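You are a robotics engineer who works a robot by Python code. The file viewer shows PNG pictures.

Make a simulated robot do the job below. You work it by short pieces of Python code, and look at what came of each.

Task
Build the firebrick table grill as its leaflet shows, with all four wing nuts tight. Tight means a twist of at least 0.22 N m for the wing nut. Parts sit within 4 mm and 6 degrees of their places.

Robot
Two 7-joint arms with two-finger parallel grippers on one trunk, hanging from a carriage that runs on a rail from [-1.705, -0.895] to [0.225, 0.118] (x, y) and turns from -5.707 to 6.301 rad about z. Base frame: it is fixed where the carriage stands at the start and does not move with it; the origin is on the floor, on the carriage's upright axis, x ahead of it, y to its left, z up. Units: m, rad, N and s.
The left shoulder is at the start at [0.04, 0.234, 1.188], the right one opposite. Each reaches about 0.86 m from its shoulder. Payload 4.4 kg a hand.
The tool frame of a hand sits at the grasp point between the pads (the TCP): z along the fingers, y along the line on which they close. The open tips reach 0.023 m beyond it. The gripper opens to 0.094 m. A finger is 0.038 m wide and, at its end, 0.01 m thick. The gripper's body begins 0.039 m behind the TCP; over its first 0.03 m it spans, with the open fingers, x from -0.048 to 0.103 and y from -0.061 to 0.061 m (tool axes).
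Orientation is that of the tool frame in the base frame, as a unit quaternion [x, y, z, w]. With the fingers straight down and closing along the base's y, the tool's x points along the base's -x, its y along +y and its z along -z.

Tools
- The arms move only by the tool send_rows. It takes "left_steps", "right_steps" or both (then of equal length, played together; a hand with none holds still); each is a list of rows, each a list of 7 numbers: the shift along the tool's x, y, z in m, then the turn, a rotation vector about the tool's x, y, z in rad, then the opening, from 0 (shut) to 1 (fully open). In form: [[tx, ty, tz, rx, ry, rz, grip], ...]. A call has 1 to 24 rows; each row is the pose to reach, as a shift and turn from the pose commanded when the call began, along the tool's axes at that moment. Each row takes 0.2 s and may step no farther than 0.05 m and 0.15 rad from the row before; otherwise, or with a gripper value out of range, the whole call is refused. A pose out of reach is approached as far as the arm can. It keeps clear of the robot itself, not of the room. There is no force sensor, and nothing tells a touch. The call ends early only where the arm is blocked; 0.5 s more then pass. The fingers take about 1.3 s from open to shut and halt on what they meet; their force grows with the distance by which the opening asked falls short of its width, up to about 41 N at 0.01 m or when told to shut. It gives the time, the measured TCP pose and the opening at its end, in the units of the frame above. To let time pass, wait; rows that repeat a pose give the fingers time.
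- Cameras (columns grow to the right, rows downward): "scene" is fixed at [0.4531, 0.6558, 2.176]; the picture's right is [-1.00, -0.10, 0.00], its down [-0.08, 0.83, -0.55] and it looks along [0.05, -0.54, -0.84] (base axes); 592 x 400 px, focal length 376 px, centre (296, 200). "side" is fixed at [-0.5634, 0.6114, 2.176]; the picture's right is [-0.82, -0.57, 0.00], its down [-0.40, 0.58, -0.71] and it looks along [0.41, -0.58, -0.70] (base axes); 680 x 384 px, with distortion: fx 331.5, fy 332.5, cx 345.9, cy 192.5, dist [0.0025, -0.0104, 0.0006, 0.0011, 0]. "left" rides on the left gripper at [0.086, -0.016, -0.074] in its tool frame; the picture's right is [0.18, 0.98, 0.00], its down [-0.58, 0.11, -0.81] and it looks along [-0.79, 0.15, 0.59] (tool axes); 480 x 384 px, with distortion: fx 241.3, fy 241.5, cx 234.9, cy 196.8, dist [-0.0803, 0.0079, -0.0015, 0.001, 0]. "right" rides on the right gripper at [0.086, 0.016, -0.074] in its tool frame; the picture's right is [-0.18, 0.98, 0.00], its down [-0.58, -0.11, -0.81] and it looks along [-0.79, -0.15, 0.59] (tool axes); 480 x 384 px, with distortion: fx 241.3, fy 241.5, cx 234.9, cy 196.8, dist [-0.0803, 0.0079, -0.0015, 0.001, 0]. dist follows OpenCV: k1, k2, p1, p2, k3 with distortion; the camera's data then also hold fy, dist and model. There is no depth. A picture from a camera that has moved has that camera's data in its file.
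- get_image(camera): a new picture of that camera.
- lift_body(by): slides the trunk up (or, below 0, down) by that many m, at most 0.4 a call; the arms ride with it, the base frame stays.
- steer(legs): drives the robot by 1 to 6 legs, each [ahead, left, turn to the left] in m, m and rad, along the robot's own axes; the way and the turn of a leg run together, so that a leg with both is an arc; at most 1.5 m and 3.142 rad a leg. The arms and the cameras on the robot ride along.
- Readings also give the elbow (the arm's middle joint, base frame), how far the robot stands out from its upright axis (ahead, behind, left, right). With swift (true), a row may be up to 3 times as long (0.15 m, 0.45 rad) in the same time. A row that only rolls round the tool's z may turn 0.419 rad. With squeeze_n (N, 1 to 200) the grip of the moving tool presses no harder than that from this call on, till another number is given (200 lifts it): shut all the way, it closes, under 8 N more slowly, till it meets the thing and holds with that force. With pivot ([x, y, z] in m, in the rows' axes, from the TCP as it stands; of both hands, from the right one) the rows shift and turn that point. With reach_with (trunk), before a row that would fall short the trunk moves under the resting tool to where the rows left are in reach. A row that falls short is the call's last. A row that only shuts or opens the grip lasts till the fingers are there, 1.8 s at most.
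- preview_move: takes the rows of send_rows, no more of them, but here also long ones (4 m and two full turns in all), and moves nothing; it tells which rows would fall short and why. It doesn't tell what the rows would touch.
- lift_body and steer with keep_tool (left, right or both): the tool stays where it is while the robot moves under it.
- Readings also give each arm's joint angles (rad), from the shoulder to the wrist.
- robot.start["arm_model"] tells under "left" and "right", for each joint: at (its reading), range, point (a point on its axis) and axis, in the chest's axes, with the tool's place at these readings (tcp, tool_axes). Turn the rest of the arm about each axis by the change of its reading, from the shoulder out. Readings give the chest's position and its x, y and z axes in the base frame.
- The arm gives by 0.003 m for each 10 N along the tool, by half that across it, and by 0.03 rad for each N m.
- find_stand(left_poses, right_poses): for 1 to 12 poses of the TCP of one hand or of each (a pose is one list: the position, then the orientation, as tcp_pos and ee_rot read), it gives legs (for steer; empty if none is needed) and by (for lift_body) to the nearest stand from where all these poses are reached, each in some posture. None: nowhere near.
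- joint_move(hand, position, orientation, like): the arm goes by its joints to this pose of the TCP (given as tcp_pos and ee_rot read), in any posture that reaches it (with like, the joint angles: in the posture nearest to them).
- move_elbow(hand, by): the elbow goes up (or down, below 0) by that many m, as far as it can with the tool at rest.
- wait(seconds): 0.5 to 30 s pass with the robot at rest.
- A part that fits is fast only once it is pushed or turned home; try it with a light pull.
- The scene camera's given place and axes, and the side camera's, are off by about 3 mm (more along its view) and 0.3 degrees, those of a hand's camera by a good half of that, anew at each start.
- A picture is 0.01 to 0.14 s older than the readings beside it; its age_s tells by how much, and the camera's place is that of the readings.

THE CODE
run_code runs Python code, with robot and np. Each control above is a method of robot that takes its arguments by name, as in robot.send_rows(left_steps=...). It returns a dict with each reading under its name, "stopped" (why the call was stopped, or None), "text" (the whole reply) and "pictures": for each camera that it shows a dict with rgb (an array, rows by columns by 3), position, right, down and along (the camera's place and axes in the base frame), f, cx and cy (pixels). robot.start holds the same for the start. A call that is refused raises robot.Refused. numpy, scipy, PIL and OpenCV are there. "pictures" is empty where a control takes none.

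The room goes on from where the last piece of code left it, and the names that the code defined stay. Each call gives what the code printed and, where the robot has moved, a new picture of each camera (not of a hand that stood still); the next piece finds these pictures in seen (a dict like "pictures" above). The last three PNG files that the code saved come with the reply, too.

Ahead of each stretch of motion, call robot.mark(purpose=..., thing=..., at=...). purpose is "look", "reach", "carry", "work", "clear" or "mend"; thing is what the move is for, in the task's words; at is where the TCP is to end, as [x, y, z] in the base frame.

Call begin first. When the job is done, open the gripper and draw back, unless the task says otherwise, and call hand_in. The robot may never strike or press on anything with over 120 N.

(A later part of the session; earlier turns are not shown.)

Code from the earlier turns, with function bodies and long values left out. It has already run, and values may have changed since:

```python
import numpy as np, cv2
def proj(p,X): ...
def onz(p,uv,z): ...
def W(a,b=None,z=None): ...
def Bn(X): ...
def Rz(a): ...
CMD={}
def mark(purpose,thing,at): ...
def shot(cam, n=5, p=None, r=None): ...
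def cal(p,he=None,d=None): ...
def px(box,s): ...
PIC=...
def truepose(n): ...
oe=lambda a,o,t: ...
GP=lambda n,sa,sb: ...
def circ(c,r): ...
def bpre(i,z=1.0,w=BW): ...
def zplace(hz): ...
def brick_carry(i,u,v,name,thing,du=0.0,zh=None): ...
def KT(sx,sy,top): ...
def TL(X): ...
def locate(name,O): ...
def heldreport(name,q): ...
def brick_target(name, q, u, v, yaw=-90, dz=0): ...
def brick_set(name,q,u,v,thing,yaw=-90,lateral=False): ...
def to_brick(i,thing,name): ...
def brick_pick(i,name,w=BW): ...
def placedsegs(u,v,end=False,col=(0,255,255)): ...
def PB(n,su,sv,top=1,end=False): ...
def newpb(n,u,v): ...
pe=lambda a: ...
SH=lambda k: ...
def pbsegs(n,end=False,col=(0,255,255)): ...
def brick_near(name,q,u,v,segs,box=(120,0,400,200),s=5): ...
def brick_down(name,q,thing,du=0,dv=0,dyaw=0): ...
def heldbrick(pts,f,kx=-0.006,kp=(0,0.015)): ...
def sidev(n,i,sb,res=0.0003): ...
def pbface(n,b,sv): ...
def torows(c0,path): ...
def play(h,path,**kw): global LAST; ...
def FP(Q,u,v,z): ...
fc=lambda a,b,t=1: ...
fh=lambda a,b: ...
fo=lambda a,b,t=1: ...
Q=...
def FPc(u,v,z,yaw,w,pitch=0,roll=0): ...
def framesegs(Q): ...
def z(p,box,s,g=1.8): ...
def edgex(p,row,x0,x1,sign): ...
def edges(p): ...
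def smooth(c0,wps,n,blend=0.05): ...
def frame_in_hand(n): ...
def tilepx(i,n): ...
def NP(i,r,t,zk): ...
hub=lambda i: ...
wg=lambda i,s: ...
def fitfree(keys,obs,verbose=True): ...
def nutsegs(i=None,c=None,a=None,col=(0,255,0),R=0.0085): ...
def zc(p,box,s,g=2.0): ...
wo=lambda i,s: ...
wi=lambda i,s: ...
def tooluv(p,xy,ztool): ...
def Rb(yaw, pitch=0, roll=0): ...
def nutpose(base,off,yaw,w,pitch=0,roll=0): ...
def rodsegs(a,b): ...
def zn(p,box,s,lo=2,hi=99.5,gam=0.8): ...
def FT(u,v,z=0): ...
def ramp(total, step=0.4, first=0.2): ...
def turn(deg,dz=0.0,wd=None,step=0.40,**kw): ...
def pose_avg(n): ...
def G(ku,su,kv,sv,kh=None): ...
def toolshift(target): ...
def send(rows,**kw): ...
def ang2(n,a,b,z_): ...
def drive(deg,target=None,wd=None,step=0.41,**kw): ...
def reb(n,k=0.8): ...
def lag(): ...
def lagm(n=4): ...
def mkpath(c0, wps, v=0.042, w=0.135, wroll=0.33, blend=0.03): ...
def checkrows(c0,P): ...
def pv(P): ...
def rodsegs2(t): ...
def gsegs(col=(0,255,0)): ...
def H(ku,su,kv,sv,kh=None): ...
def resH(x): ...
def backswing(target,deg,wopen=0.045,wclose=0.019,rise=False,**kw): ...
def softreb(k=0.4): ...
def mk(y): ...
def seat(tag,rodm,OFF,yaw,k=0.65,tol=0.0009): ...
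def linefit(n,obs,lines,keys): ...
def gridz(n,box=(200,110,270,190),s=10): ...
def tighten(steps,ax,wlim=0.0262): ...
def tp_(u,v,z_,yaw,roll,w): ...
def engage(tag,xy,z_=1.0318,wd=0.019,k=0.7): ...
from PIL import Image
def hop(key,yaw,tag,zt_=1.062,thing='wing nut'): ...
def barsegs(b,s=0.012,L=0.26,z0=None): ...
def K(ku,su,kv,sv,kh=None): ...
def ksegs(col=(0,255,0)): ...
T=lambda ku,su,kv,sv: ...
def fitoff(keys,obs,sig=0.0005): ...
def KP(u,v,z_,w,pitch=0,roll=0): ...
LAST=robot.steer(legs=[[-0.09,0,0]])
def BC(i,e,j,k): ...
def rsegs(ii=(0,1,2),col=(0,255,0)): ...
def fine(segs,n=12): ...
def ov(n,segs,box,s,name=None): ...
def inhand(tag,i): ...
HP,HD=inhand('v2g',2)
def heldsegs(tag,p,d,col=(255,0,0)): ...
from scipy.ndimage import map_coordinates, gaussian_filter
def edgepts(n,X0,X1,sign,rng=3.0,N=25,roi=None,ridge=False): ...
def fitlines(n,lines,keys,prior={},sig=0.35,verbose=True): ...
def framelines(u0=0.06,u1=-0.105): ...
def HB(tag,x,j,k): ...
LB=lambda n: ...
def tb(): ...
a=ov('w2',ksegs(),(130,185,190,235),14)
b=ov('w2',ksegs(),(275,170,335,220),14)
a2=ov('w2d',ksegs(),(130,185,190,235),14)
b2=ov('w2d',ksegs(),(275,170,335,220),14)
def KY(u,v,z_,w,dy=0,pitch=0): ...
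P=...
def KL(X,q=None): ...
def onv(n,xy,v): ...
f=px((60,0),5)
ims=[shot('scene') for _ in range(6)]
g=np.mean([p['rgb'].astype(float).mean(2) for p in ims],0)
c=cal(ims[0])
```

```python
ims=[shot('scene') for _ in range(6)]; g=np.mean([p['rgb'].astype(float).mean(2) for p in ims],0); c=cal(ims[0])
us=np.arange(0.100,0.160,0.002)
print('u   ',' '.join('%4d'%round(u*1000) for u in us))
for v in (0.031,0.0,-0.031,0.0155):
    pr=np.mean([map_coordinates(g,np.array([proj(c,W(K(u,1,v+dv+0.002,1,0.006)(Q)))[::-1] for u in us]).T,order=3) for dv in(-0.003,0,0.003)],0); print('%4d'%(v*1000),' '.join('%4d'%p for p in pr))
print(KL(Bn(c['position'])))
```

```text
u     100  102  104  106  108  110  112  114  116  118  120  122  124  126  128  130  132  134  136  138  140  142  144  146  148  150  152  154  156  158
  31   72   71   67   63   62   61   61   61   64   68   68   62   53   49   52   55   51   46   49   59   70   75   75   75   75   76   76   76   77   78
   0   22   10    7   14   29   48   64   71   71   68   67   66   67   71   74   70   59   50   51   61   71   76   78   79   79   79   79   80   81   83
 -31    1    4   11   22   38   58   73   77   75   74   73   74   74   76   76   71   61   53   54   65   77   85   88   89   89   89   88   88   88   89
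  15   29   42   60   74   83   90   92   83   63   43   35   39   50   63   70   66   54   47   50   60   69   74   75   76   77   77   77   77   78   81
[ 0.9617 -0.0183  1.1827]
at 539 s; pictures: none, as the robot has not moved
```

```python
def tobar(i,tag):
    c=CMD['right']
    mark('clear','steel bar',(c[0],c[1],1.058))
    send([[0,0,0,0,0,0,0.021/0.094]]); c[6]=0.021; c=c.copy()
    A,B=Q[f'r{i}A'],Q[f'r{i}B']
    P=mkpath(c,[[c[0],c[1],1.058,c[3],0,0,0.021],[(c[0]*0.6+A*0.4),-0.385,1.06,-93,0,0,0.024],[A,B,0.978,-90,0,0,0.024],[A,B,0.955,-90,0,0,0.024]],wroll=0.146,w=0.146,blend=0.02)
    print(np.round(P,4)); t=pv(P); print(t); assert t.startswith('every')
    mark('reach','steel bar',(A,B,0.9055))
    play('right',P); PIC[tag]=shot('right'); PIC[tag+'s']=shot('scene'); print(truepose(tag),LAST['right_width'],LAST['right_joint angles'])
    ov(tag,rsegs(range(i+1)),(130,0,370,240),6,'a.png'); Image.fromarray(zn(PIC[tag+'s'],(190,125,270,225),13)).save('b.png')
tobar(1,'v1')
```

```text
right tcp [ 0.6572 -0.591   1.0243] ypr [-95.42  -1.59  -0.1 ] w 0.0208 q [1.346, 1.274, -1.248, 1.353, -1.63, 1.656, -1.412] elb [ 0.331 -0.585  1.162] t 539.9 stopped None
[[  0.6577  -0.591    1.0436 -95.2648  -0.7043   0.       0.021 ]
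 [  0.6498  -0.5588   1.0583 -94.9108   0.       0.       0.0215]
 [  0.64    -0.5192   1.0587 -94.4755   0.       0.       0.022 ]
 [  0.6302  -0.4796   1.0591 -94.0402   0.       0.       0.0226]
 [  0.6205  -0.44     1.0595 -93.6049   0.       0.       0.0232]
 [  0.6107  -0.4004   1.0598 -93.1697   0.       0.       0.0238]
 [  0.6005  -0.3617   1.0531 -92.7463   0.       0.       0.024 ]
 [  0.59    -0.3239   1.0418 -92.3353   0.       0.       0.024 ]
 [  0.5796  -0.2861   1.0306 -91.9243   0.       0.       0.024 ]
 [  0.5692  -0.2483   1.0194 -91.5133   0.       0.       0.024 ]
 [  0.5587  -0.2105   1.0081 -91.1023   0.       0.       0.024 ]
 [  0.5483  -0.1727   0.9969 -90.6913   0.       0.       0.024 ]
 [  0.5378  -0.135    0.9857 -90.2803   0.       0.       0.024 ]
 [  0.5308  -0.1095   0.9693 -90.0035   0.       0.       0.024 ]
 [  0.5307  -0.1092   0.955  -90.       0.       0.       0.024 ]]
every row is in reach
[  0.5297  -0.1083   0.9522 -90.0986   0.3996   0.0215] 0.0247 [1.269, 0.635, -1.438, 2.243, -1.792, 1.688, 0.01]
at 543 s; pictures: scene, right, side, a.png, b.png
```

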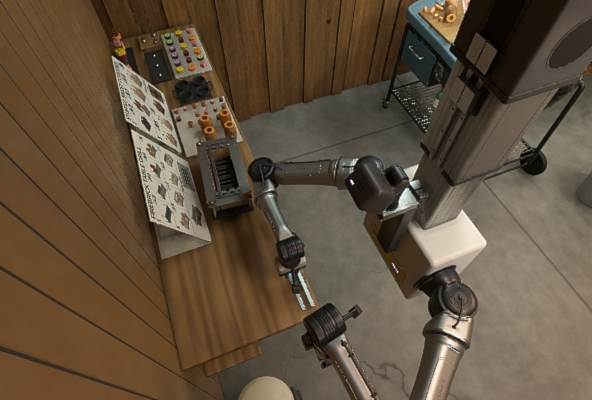

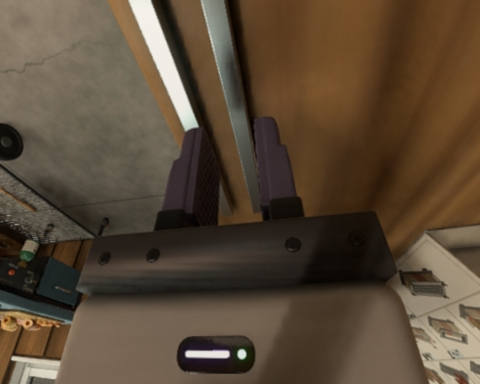

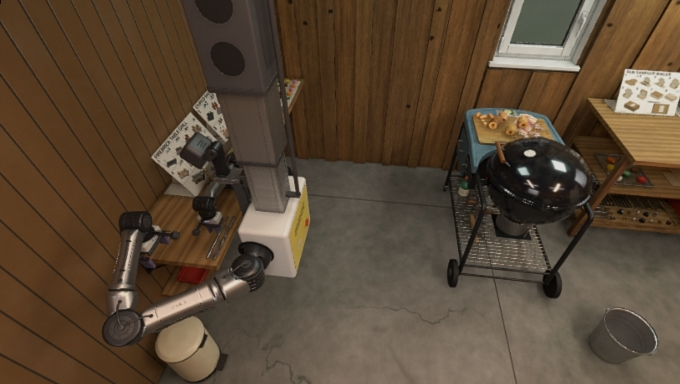

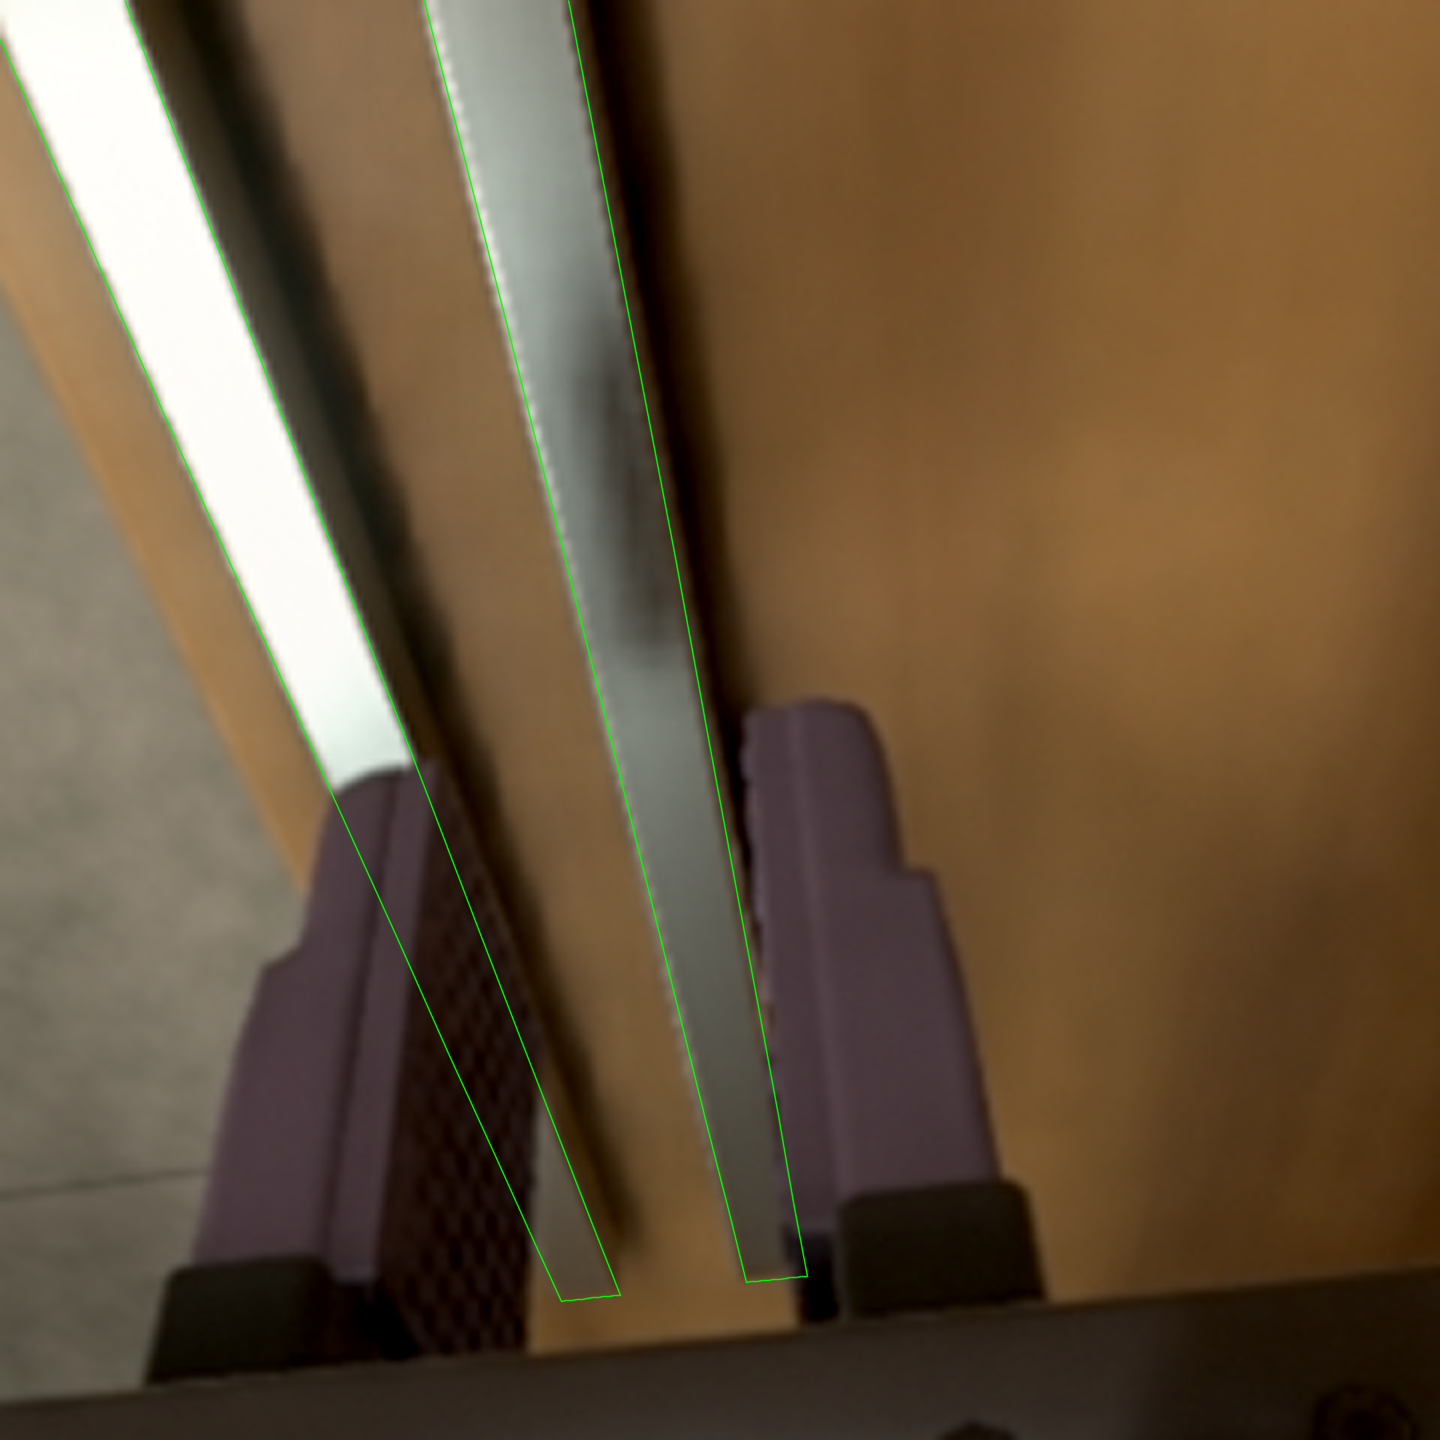

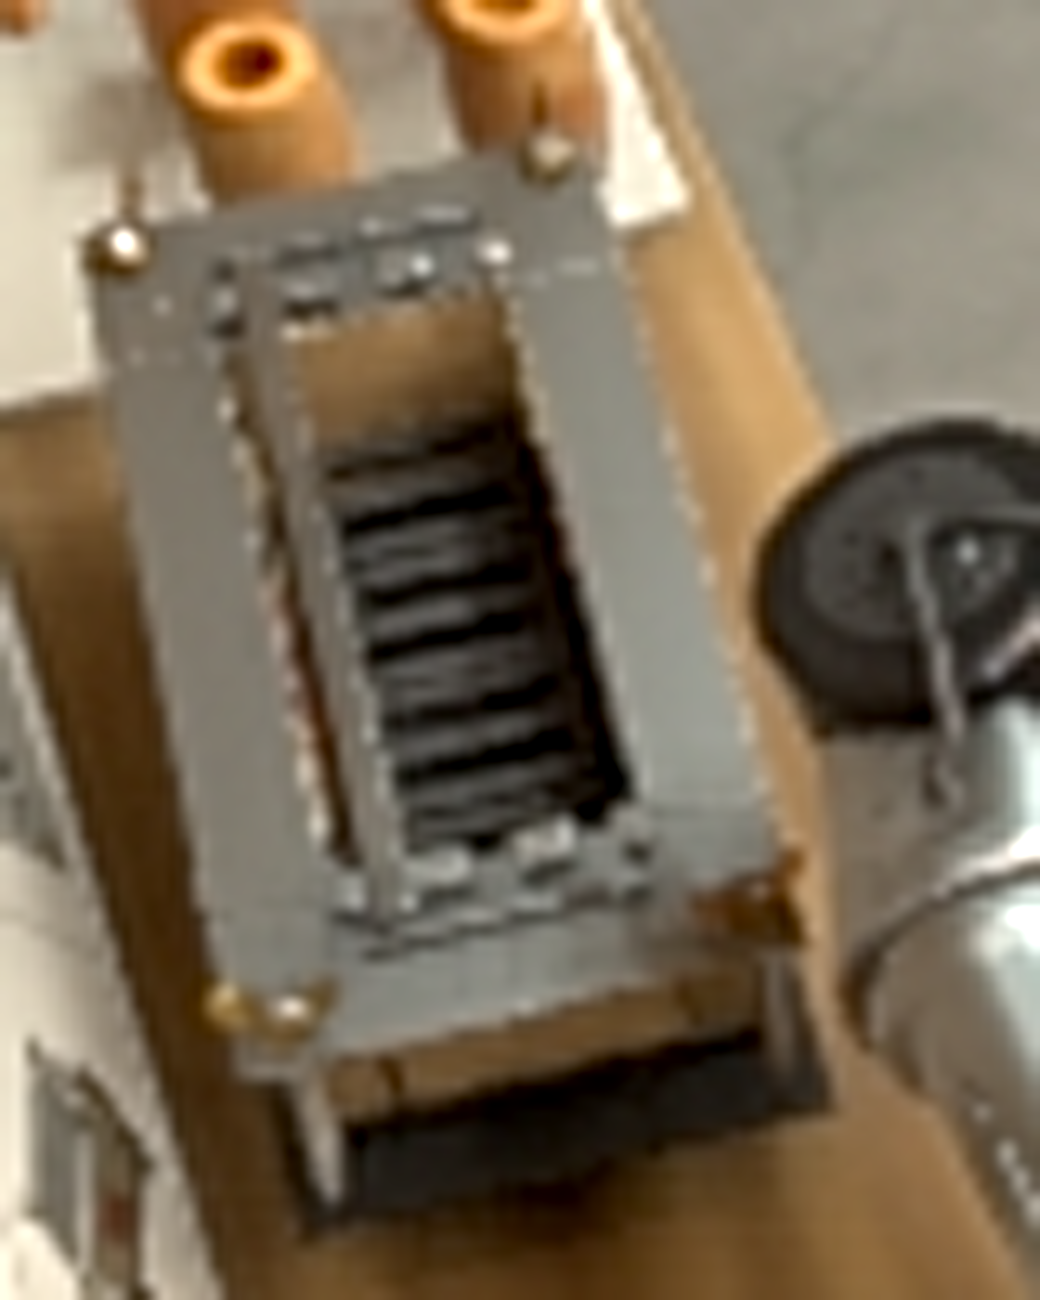

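```python
def pickbar(i,tag):
    reb(tag,0.7); c=CMD['right'].copy(); A,B=Q[f'r{i}A'],Q[f'r{i}B']
    P=mkpath(c,[[A,B,0.935,-90,0,0,0.024],[A,B,0.9058,-90,0,0,0.024]],v=0.022,wroll=0.146,w=0.146,blend=0.01)
    P=np.vstack([P,[A,B,0.9058,-90,0,0,0.0]])
    play('right',P,squeeze_n=35); PIC[tag+'g']=shot('right'); print('grip',truepose(tag+'g'),LAST['right_width'])
    assert 0.009<LAST['right_width']<0.0135
    return inhand(tag+'g',i)
def carrybar(tag,v,out,dz):
    reb(tag+'g',0.6); c=CMD['right'].copy()
    tg=KY(-0.0005,v+0.0006,1.0455+dz,0.0,0.35)
    mark('carry','steel bar',(tg[0],tg[1],1.0235+dz))
    P=mkpath(c,[[c[0],c[1],0.95,-90,0,0,0],[(tg[0]*0.8+c[0]*0.2),-0.25,1.066,-92,0,0,0],[tg[0],tg[1],1.063,tg[3],0,0,0],tg],wroll=0.146,w=0.146,blend=0.05)
    t=pv(P); assert t.startswith('every'),t
    play('right',P); PIC[out]=shot('right'); PIC[out+'s']=shot('scene'); t=truepose(out); print('hover',t,KL(t),np.round(tg,4),LAST['right_width'])
HP,HD=pickbar(1,'v1'); print(HP,HD); dz=HP[2]-0.023
carrybar('v1',0.0,'w1',dz)
_=ov('w1',ksegs()+tb()+heldsegs('w1',HP,[1,0.006,HD[2]]),(60,0,420,250),5,'a.png')
a=ov('w1',ksegs()+tb()+heldsegs('w1',HP,[1,0.006,HD[2]]),(215,200,265,230),24); b=zn(PIC['w1'],(215,200,265,230),24)
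Image.fromarray(np.vstack([a,b])).save('b.png')
```

```text
grip [  0.5305  -0.1087   0.9074 -90.092    0.3193   0.0215] 0.0116
[-0.0004 -0.      0.0226] [ 1.     -0.0016 -0.0056]
hover [  0.6265  -0.5863   1.0485 -95.4428   0.0925  -0.0425] [0.0008 0.0003 0.0539] [  0.6267  -0.5876   1.0451 -95.4369   0.       0.       0.    ] 0.0116
at 549 s; pictures: scene, right, side, a.png, b.png
```

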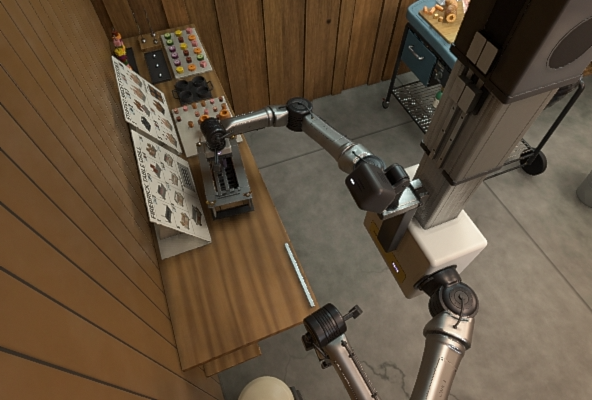

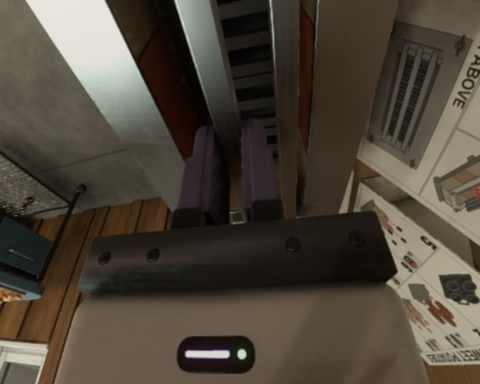

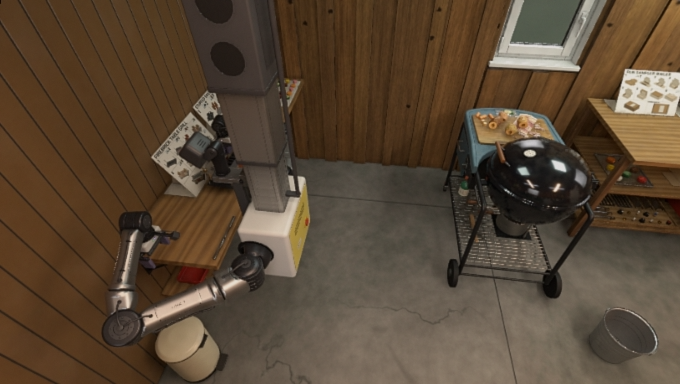

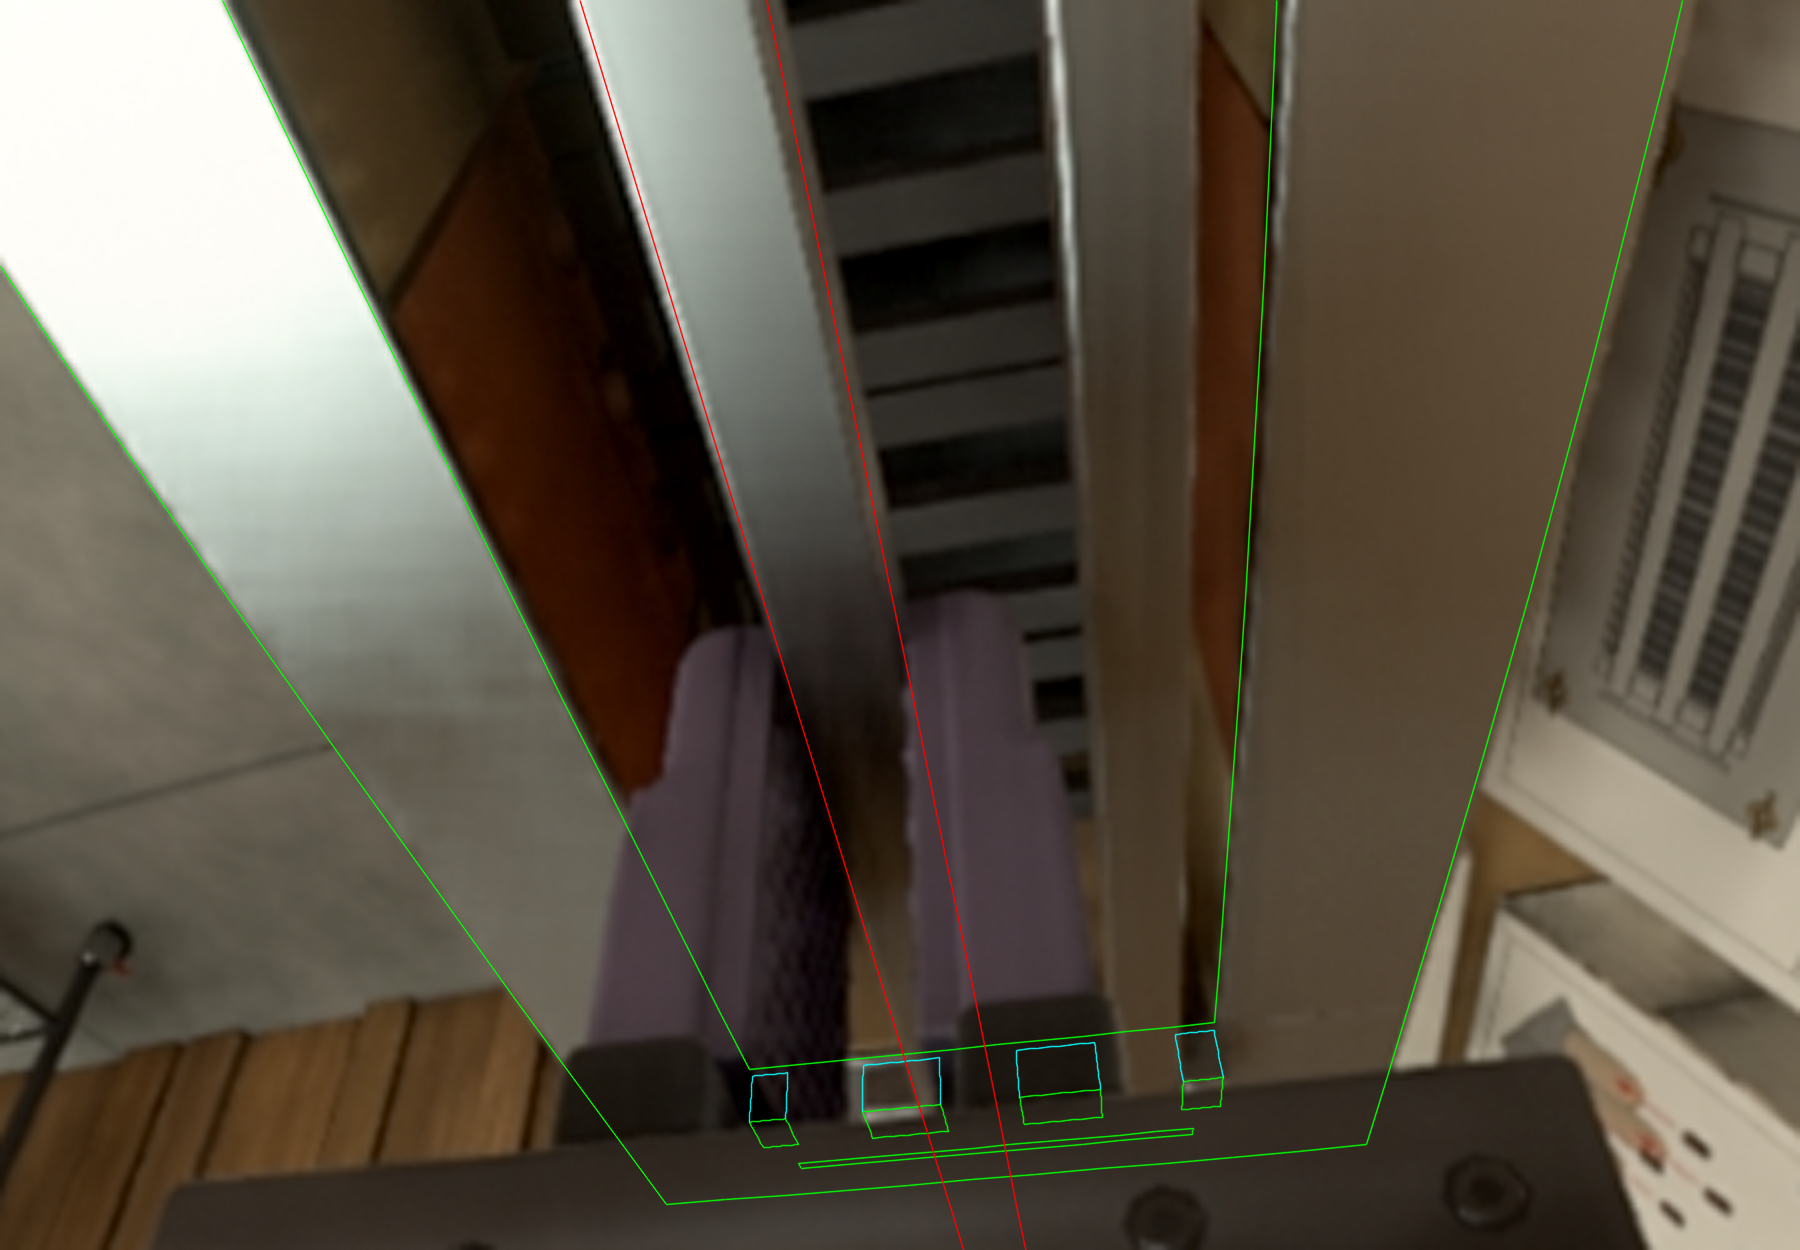

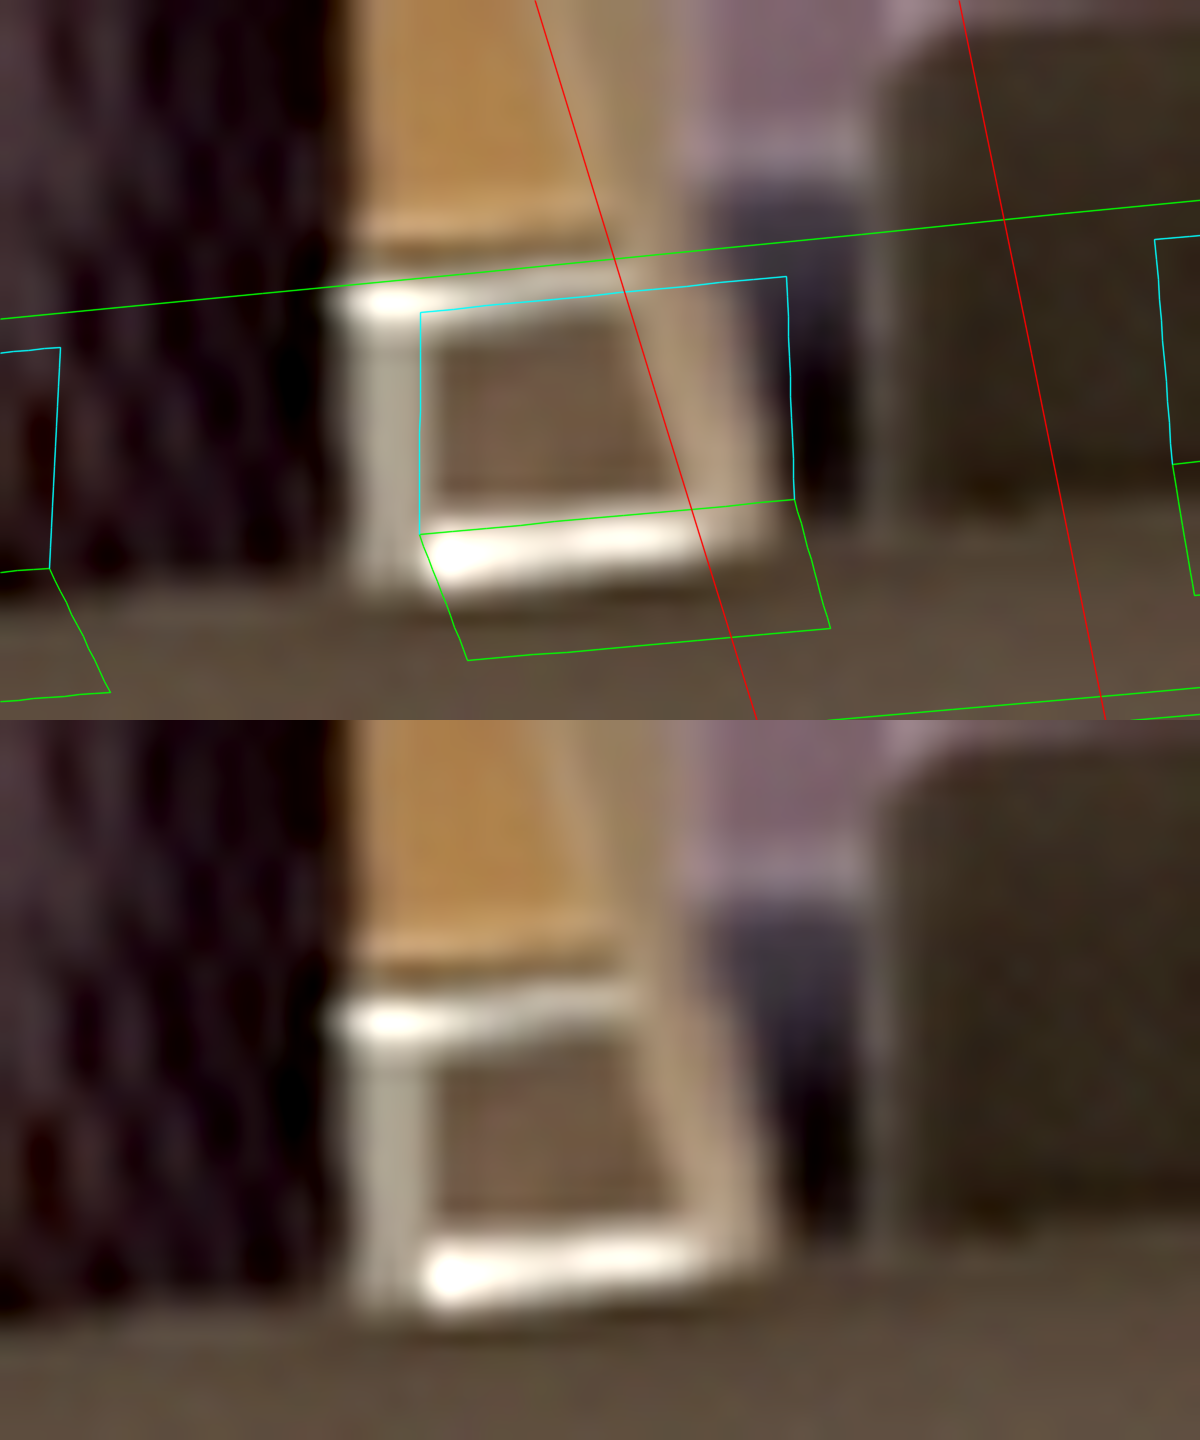

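```python
def lowerbar(tag,u,v,dy,dz):
    reb(tag,0.7); zs=np.array([1.043,1.038,1.033,1.028,1.0238])+dz
    P=np.array([KY(u,v,z_,0,dy,0.1) for z_ in zs])
    play('right',P); n=tag+'d'; PIC[n]=shot('right'); t=truepose(n); print(t,KL(t),np.round(P[-1],4),LAST['right_width'])
    Q.update(hy=-0.0001,hyaw=0.001,hzz=0.0287+dz,hpit=-0.004)
    for m in(tag,n): fitlines(m,LB(m),['hy','hpit'])
    ov(n,ksegs()+heldsegs(n,HP,[1,0.006,HD[2]]),(60,0,420,250),5,'a.png')
    ims=[shot('scene') for _ in range(6)]; PIC[n+'s']=ims[0]; g=np.mean([p['rgb'].astype(float).mean(2) for p in ims],0); c=cal(ims[0])
    us=np.arange(0.110,0.150,0.002); print('u   ',' '.join('%4d'%round(u*1000) for u in us))
    for v in (0.031,0.0,-0.031):
        pr=np.mean([map_coordinates(g,np.array([proj(c,W(K(u,1,v+dv+0.002,1,0.006)(Q)))[::-1] for u in us]).T,order=3) for dv in(-0.003,0,0.003)],0); print('%4d'%(v*1000),' '.join('%4d'%p for p in pr))
    Image.fromarray(zn(ims[0],(195,160,265,220),14)).save('b.png')
lowerbar('w1',-0.0003,0.0006,0.35,dz)
```

```text
[  0.6279  -0.5881   1.024  -95.5575   0.1942   0.0287] [-0.001   0.0018  0.0294] [  0.6268  -0.5874   1.0234 -95.4369   0.1      0.       0.    ] 0.0116
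   bar left 25 before 0.4 after (np.float64(0.05), np.float64(0.17))
   bar right bottom 23 before 0.1 after (np.float64(-0.1), np.float64(0.32))
{'hy': (-0.0001, 0.0001), 'hpit': (-0.0131, 0.0115)}
   bar left 25 before 0.4 after (np.float64(0.08), np.float64(0.17))
   bar right bottom 19 before 0.0 after (np.float64(-0.19), np.float64(0.86))
{'hy': (-0.0002, 0.0001), 'hpit': (-0.0058, 0.0115)}
u     110  112  114  116  118  120  122  124  126  128  130  132  134  136  138  140  142  144  146  148
  31   58   57   59   64   69   67   56   45   45   52   55   50   45   48   59   69   74   75   74   75
   0   70   70   71   73   72   63   49   41   46   59   66   61   53   54   63   73   77   78   77   78
 -31   57   74   80   78   75   74   74   74   76   75   70   61   53   55   65   78   85   88   89   89
at 551 s; pictures: scene, right, side, a.png, b.png
```

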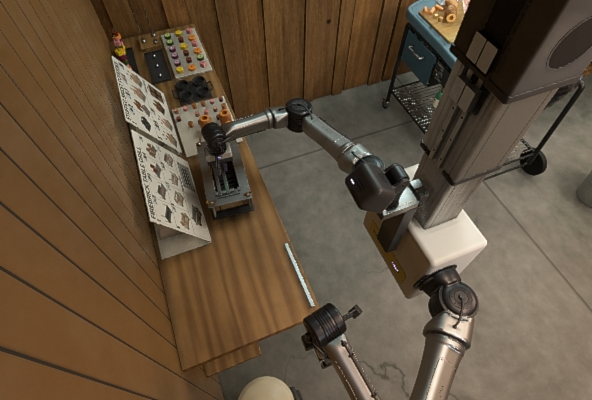

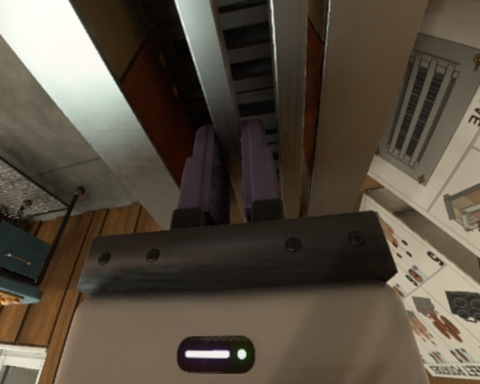

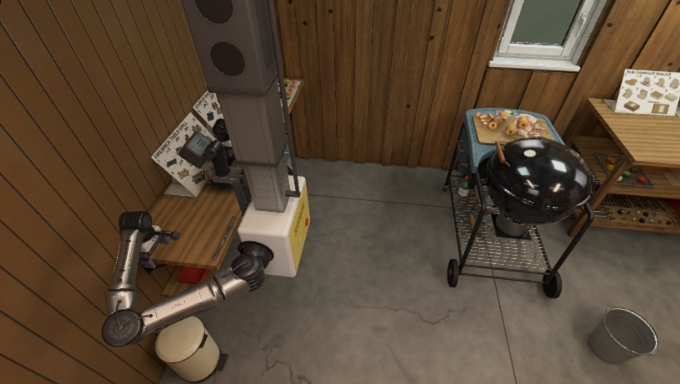

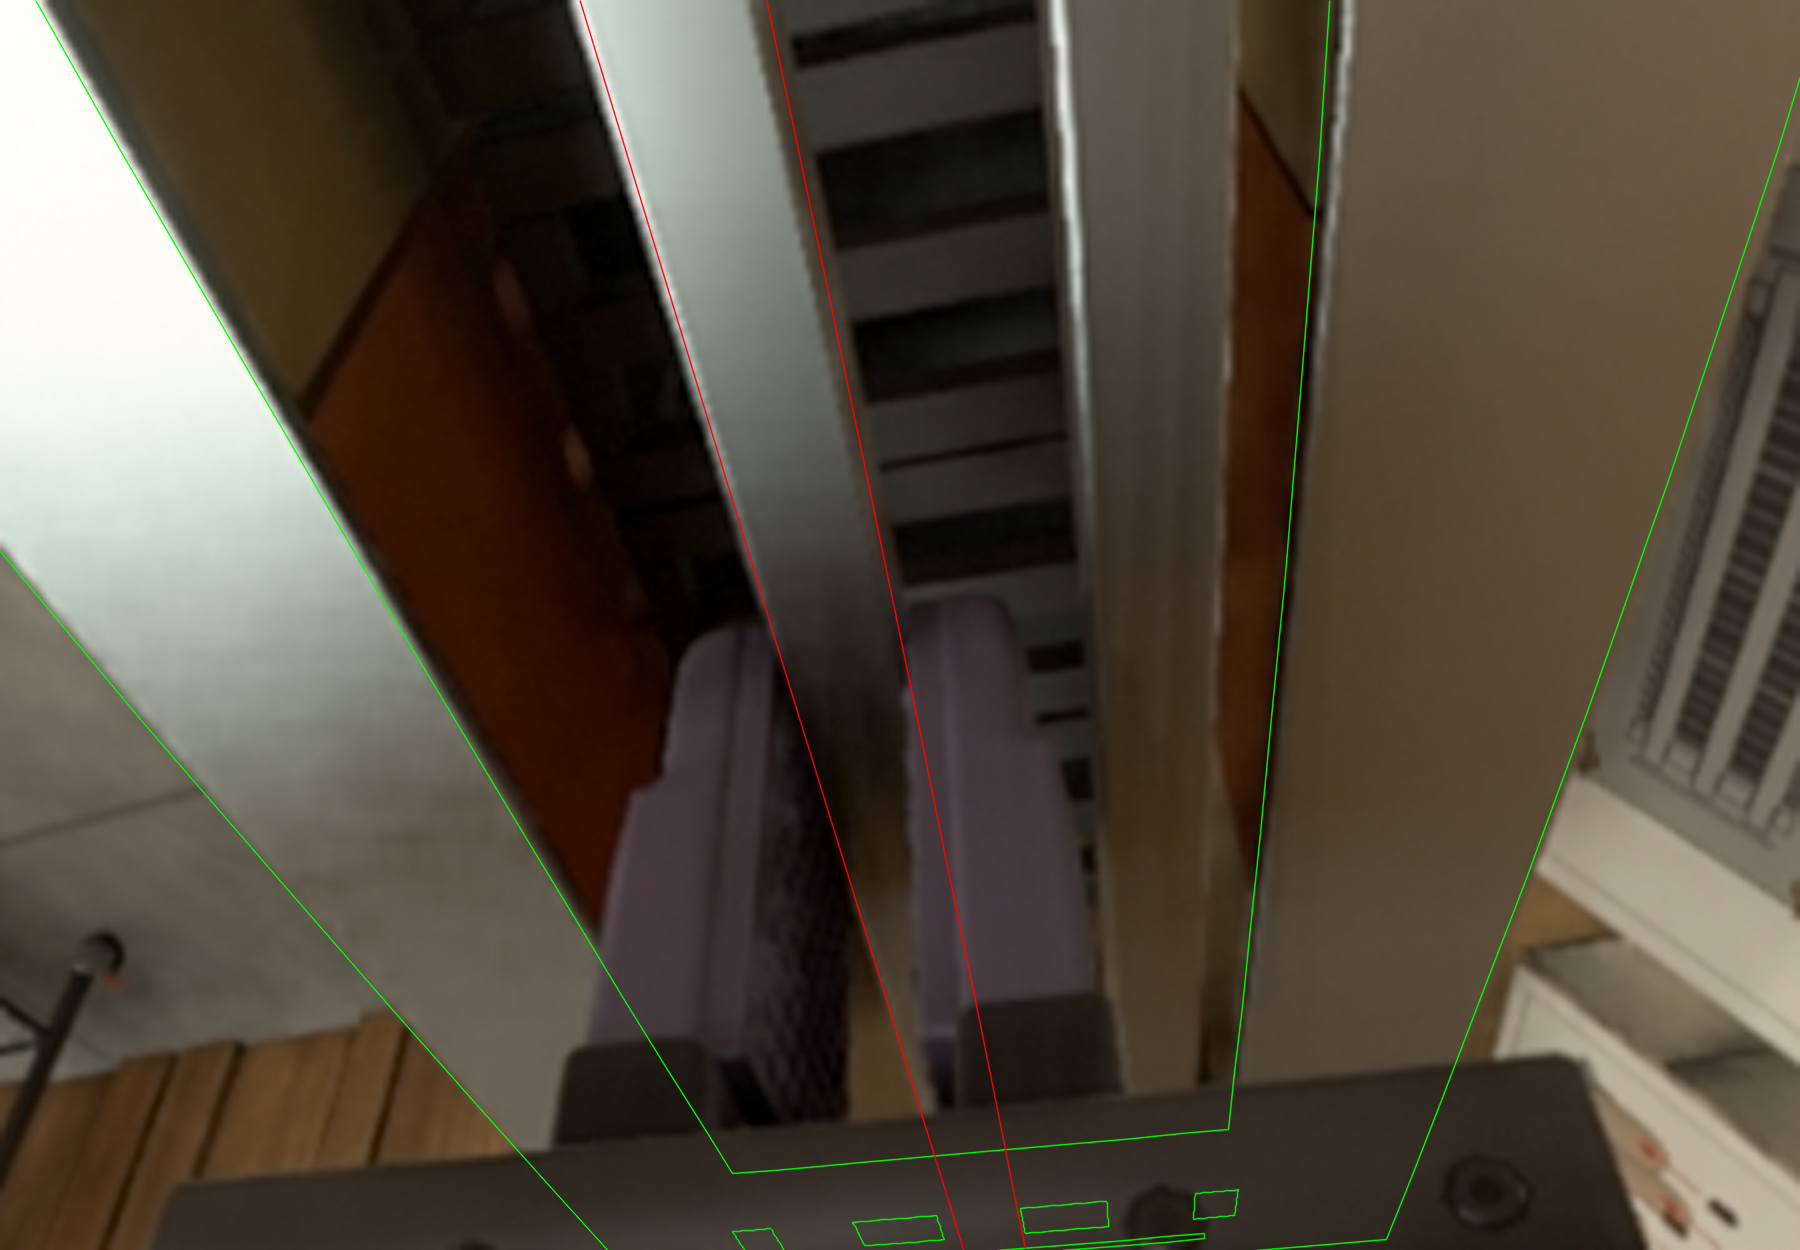

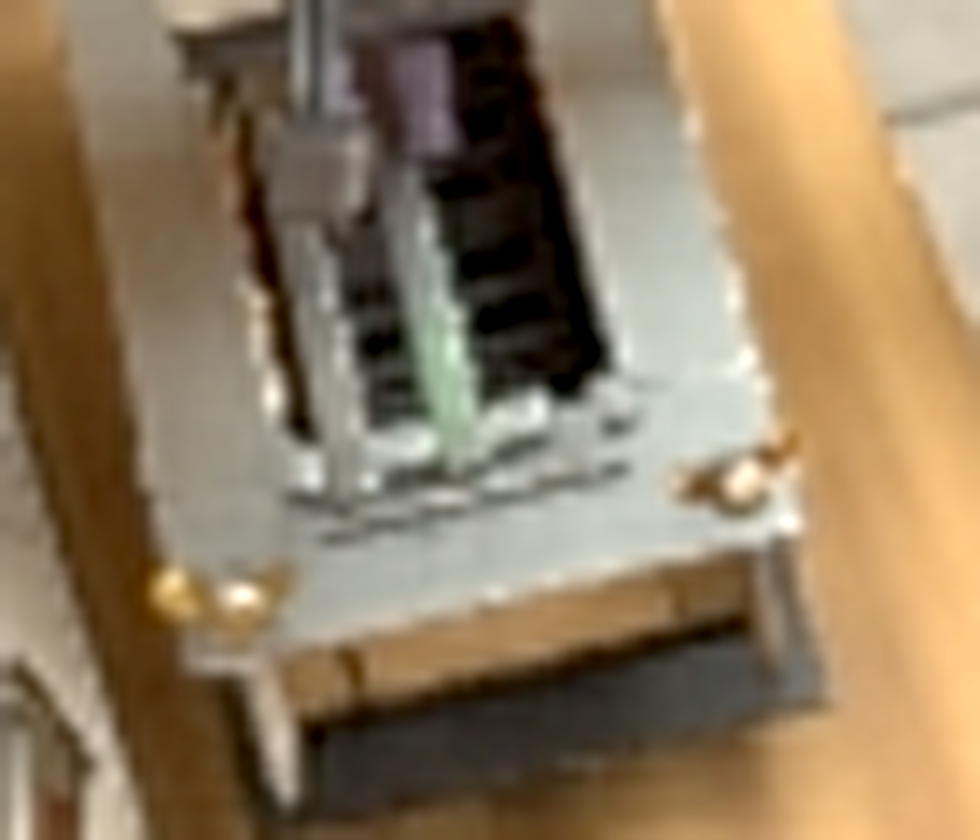

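```python
def tobar(i,tag,wo=0.018):
    c=CMD['right']
    mark('clear','steel bar',(c[0],c[1],1.058))
    send([[0,0,0,0,0,0,wo/0.094]]); c[6]=wo; c=c.copy()
    A,B=Q[f'r{i}A'],Q[f'r{i}B']
    P=mkpath(c,[[c[0],c[1],1.058,c[3],0,0,wo],[(c[0]*0.6+A*0.4),-0.385,1.062,-93,0,0,0.024],[A,B,0.978,-90,0,0,0.024],[A,B,0.955,-90,0,0,0.024]],wroll=0.146,w=0.146,blend=0.02)
    P[1:,6]=0.024; P[:2,6]=wo
    print(np.round(P,4)); t=pv(P); print(t); assert t.startswith('every')
    mark('reach','steel bar',(A,B,0.9055))
    play('right',P); PIC[tag]=shot('right'); PIC[tag+'s']=shot('scene'); print(truepose(tag),LAST['right_width'],LAST['right_joint angles'])
    ov(tag,rsegs(range(i+1)),(130,0,370,240),6,'a.png'); Image.fromarray(zn(PIC[tag+'s'],(190,125,270,225),13)).save('b.png')
tobar(0,'v0')
```

```text
right tcp [ 0.627  -0.5884  1.0218] ypr [-95.68   0.19   0.13] w 0.0176 q [1.288, 1.356, -1.208, 1.487, -1.642, 1.653, -1.36] elb [ 0.301 -0.595  1.159] t 551.4 stopped None
[[  0.6267  -0.5872   1.0437 -95.4346   0.0414   0.       0.018 ]
 [  0.6185  -0.5552   1.0586 -95.0499   0.       0.       0.018 ]
 [  0.6084  -0.5159   1.0594 -94.5765   0.       0.       0.024 ]
 [  0.5983  -0.4766   1.0602 -94.103    0.       0.       0.024 ]
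 [  0.5882  -0.4373   1.061  -93.6296   0.       0.       0.024 ]
 [  0.578   -0.398    1.0616 -93.1567   0.       0.       0.024 ]
 [  0.5675  -0.3596   1.0543 -92.7235   0.       0.       0.024 ]
 [  0.5569  -0.3221   1.0428 -92.3158   0.       0.       0.024 ]
 [  0.5463  -0.2846   1.0314 -91.908    0.       0.       0.024 ]
 [  0.5357  -0.2471   1.02   -91.5002   0.       0.       0.024 ]
 [  0.5251  -0.2096   1.0086 -91.0925   0.       0.       0.024 ]
 [  0.5145  -0.1721   0.9972 -90.6847   0.       0.       0.024 ]
 [  0.5038  -0.1346   0.9858 -90.2769   0.       0.       0.024 ]
 [  0.4967  -0.1095   0.9692 -90.0033   0.       0.       0.024 ]
 [  0.4966  -0.1092   0.955  -90.       0.       0.       0.024 ]]
every row is in reach
[  0.4972  -0.109    0.9511 -89.9031   0.2775   0.4609] 0.0236 [1.253, 0.644, -1.466, 2.346, -1.82, 1.688, 0.099]
at 555 s; pictures: scene, right, side, a.png, b.png
```

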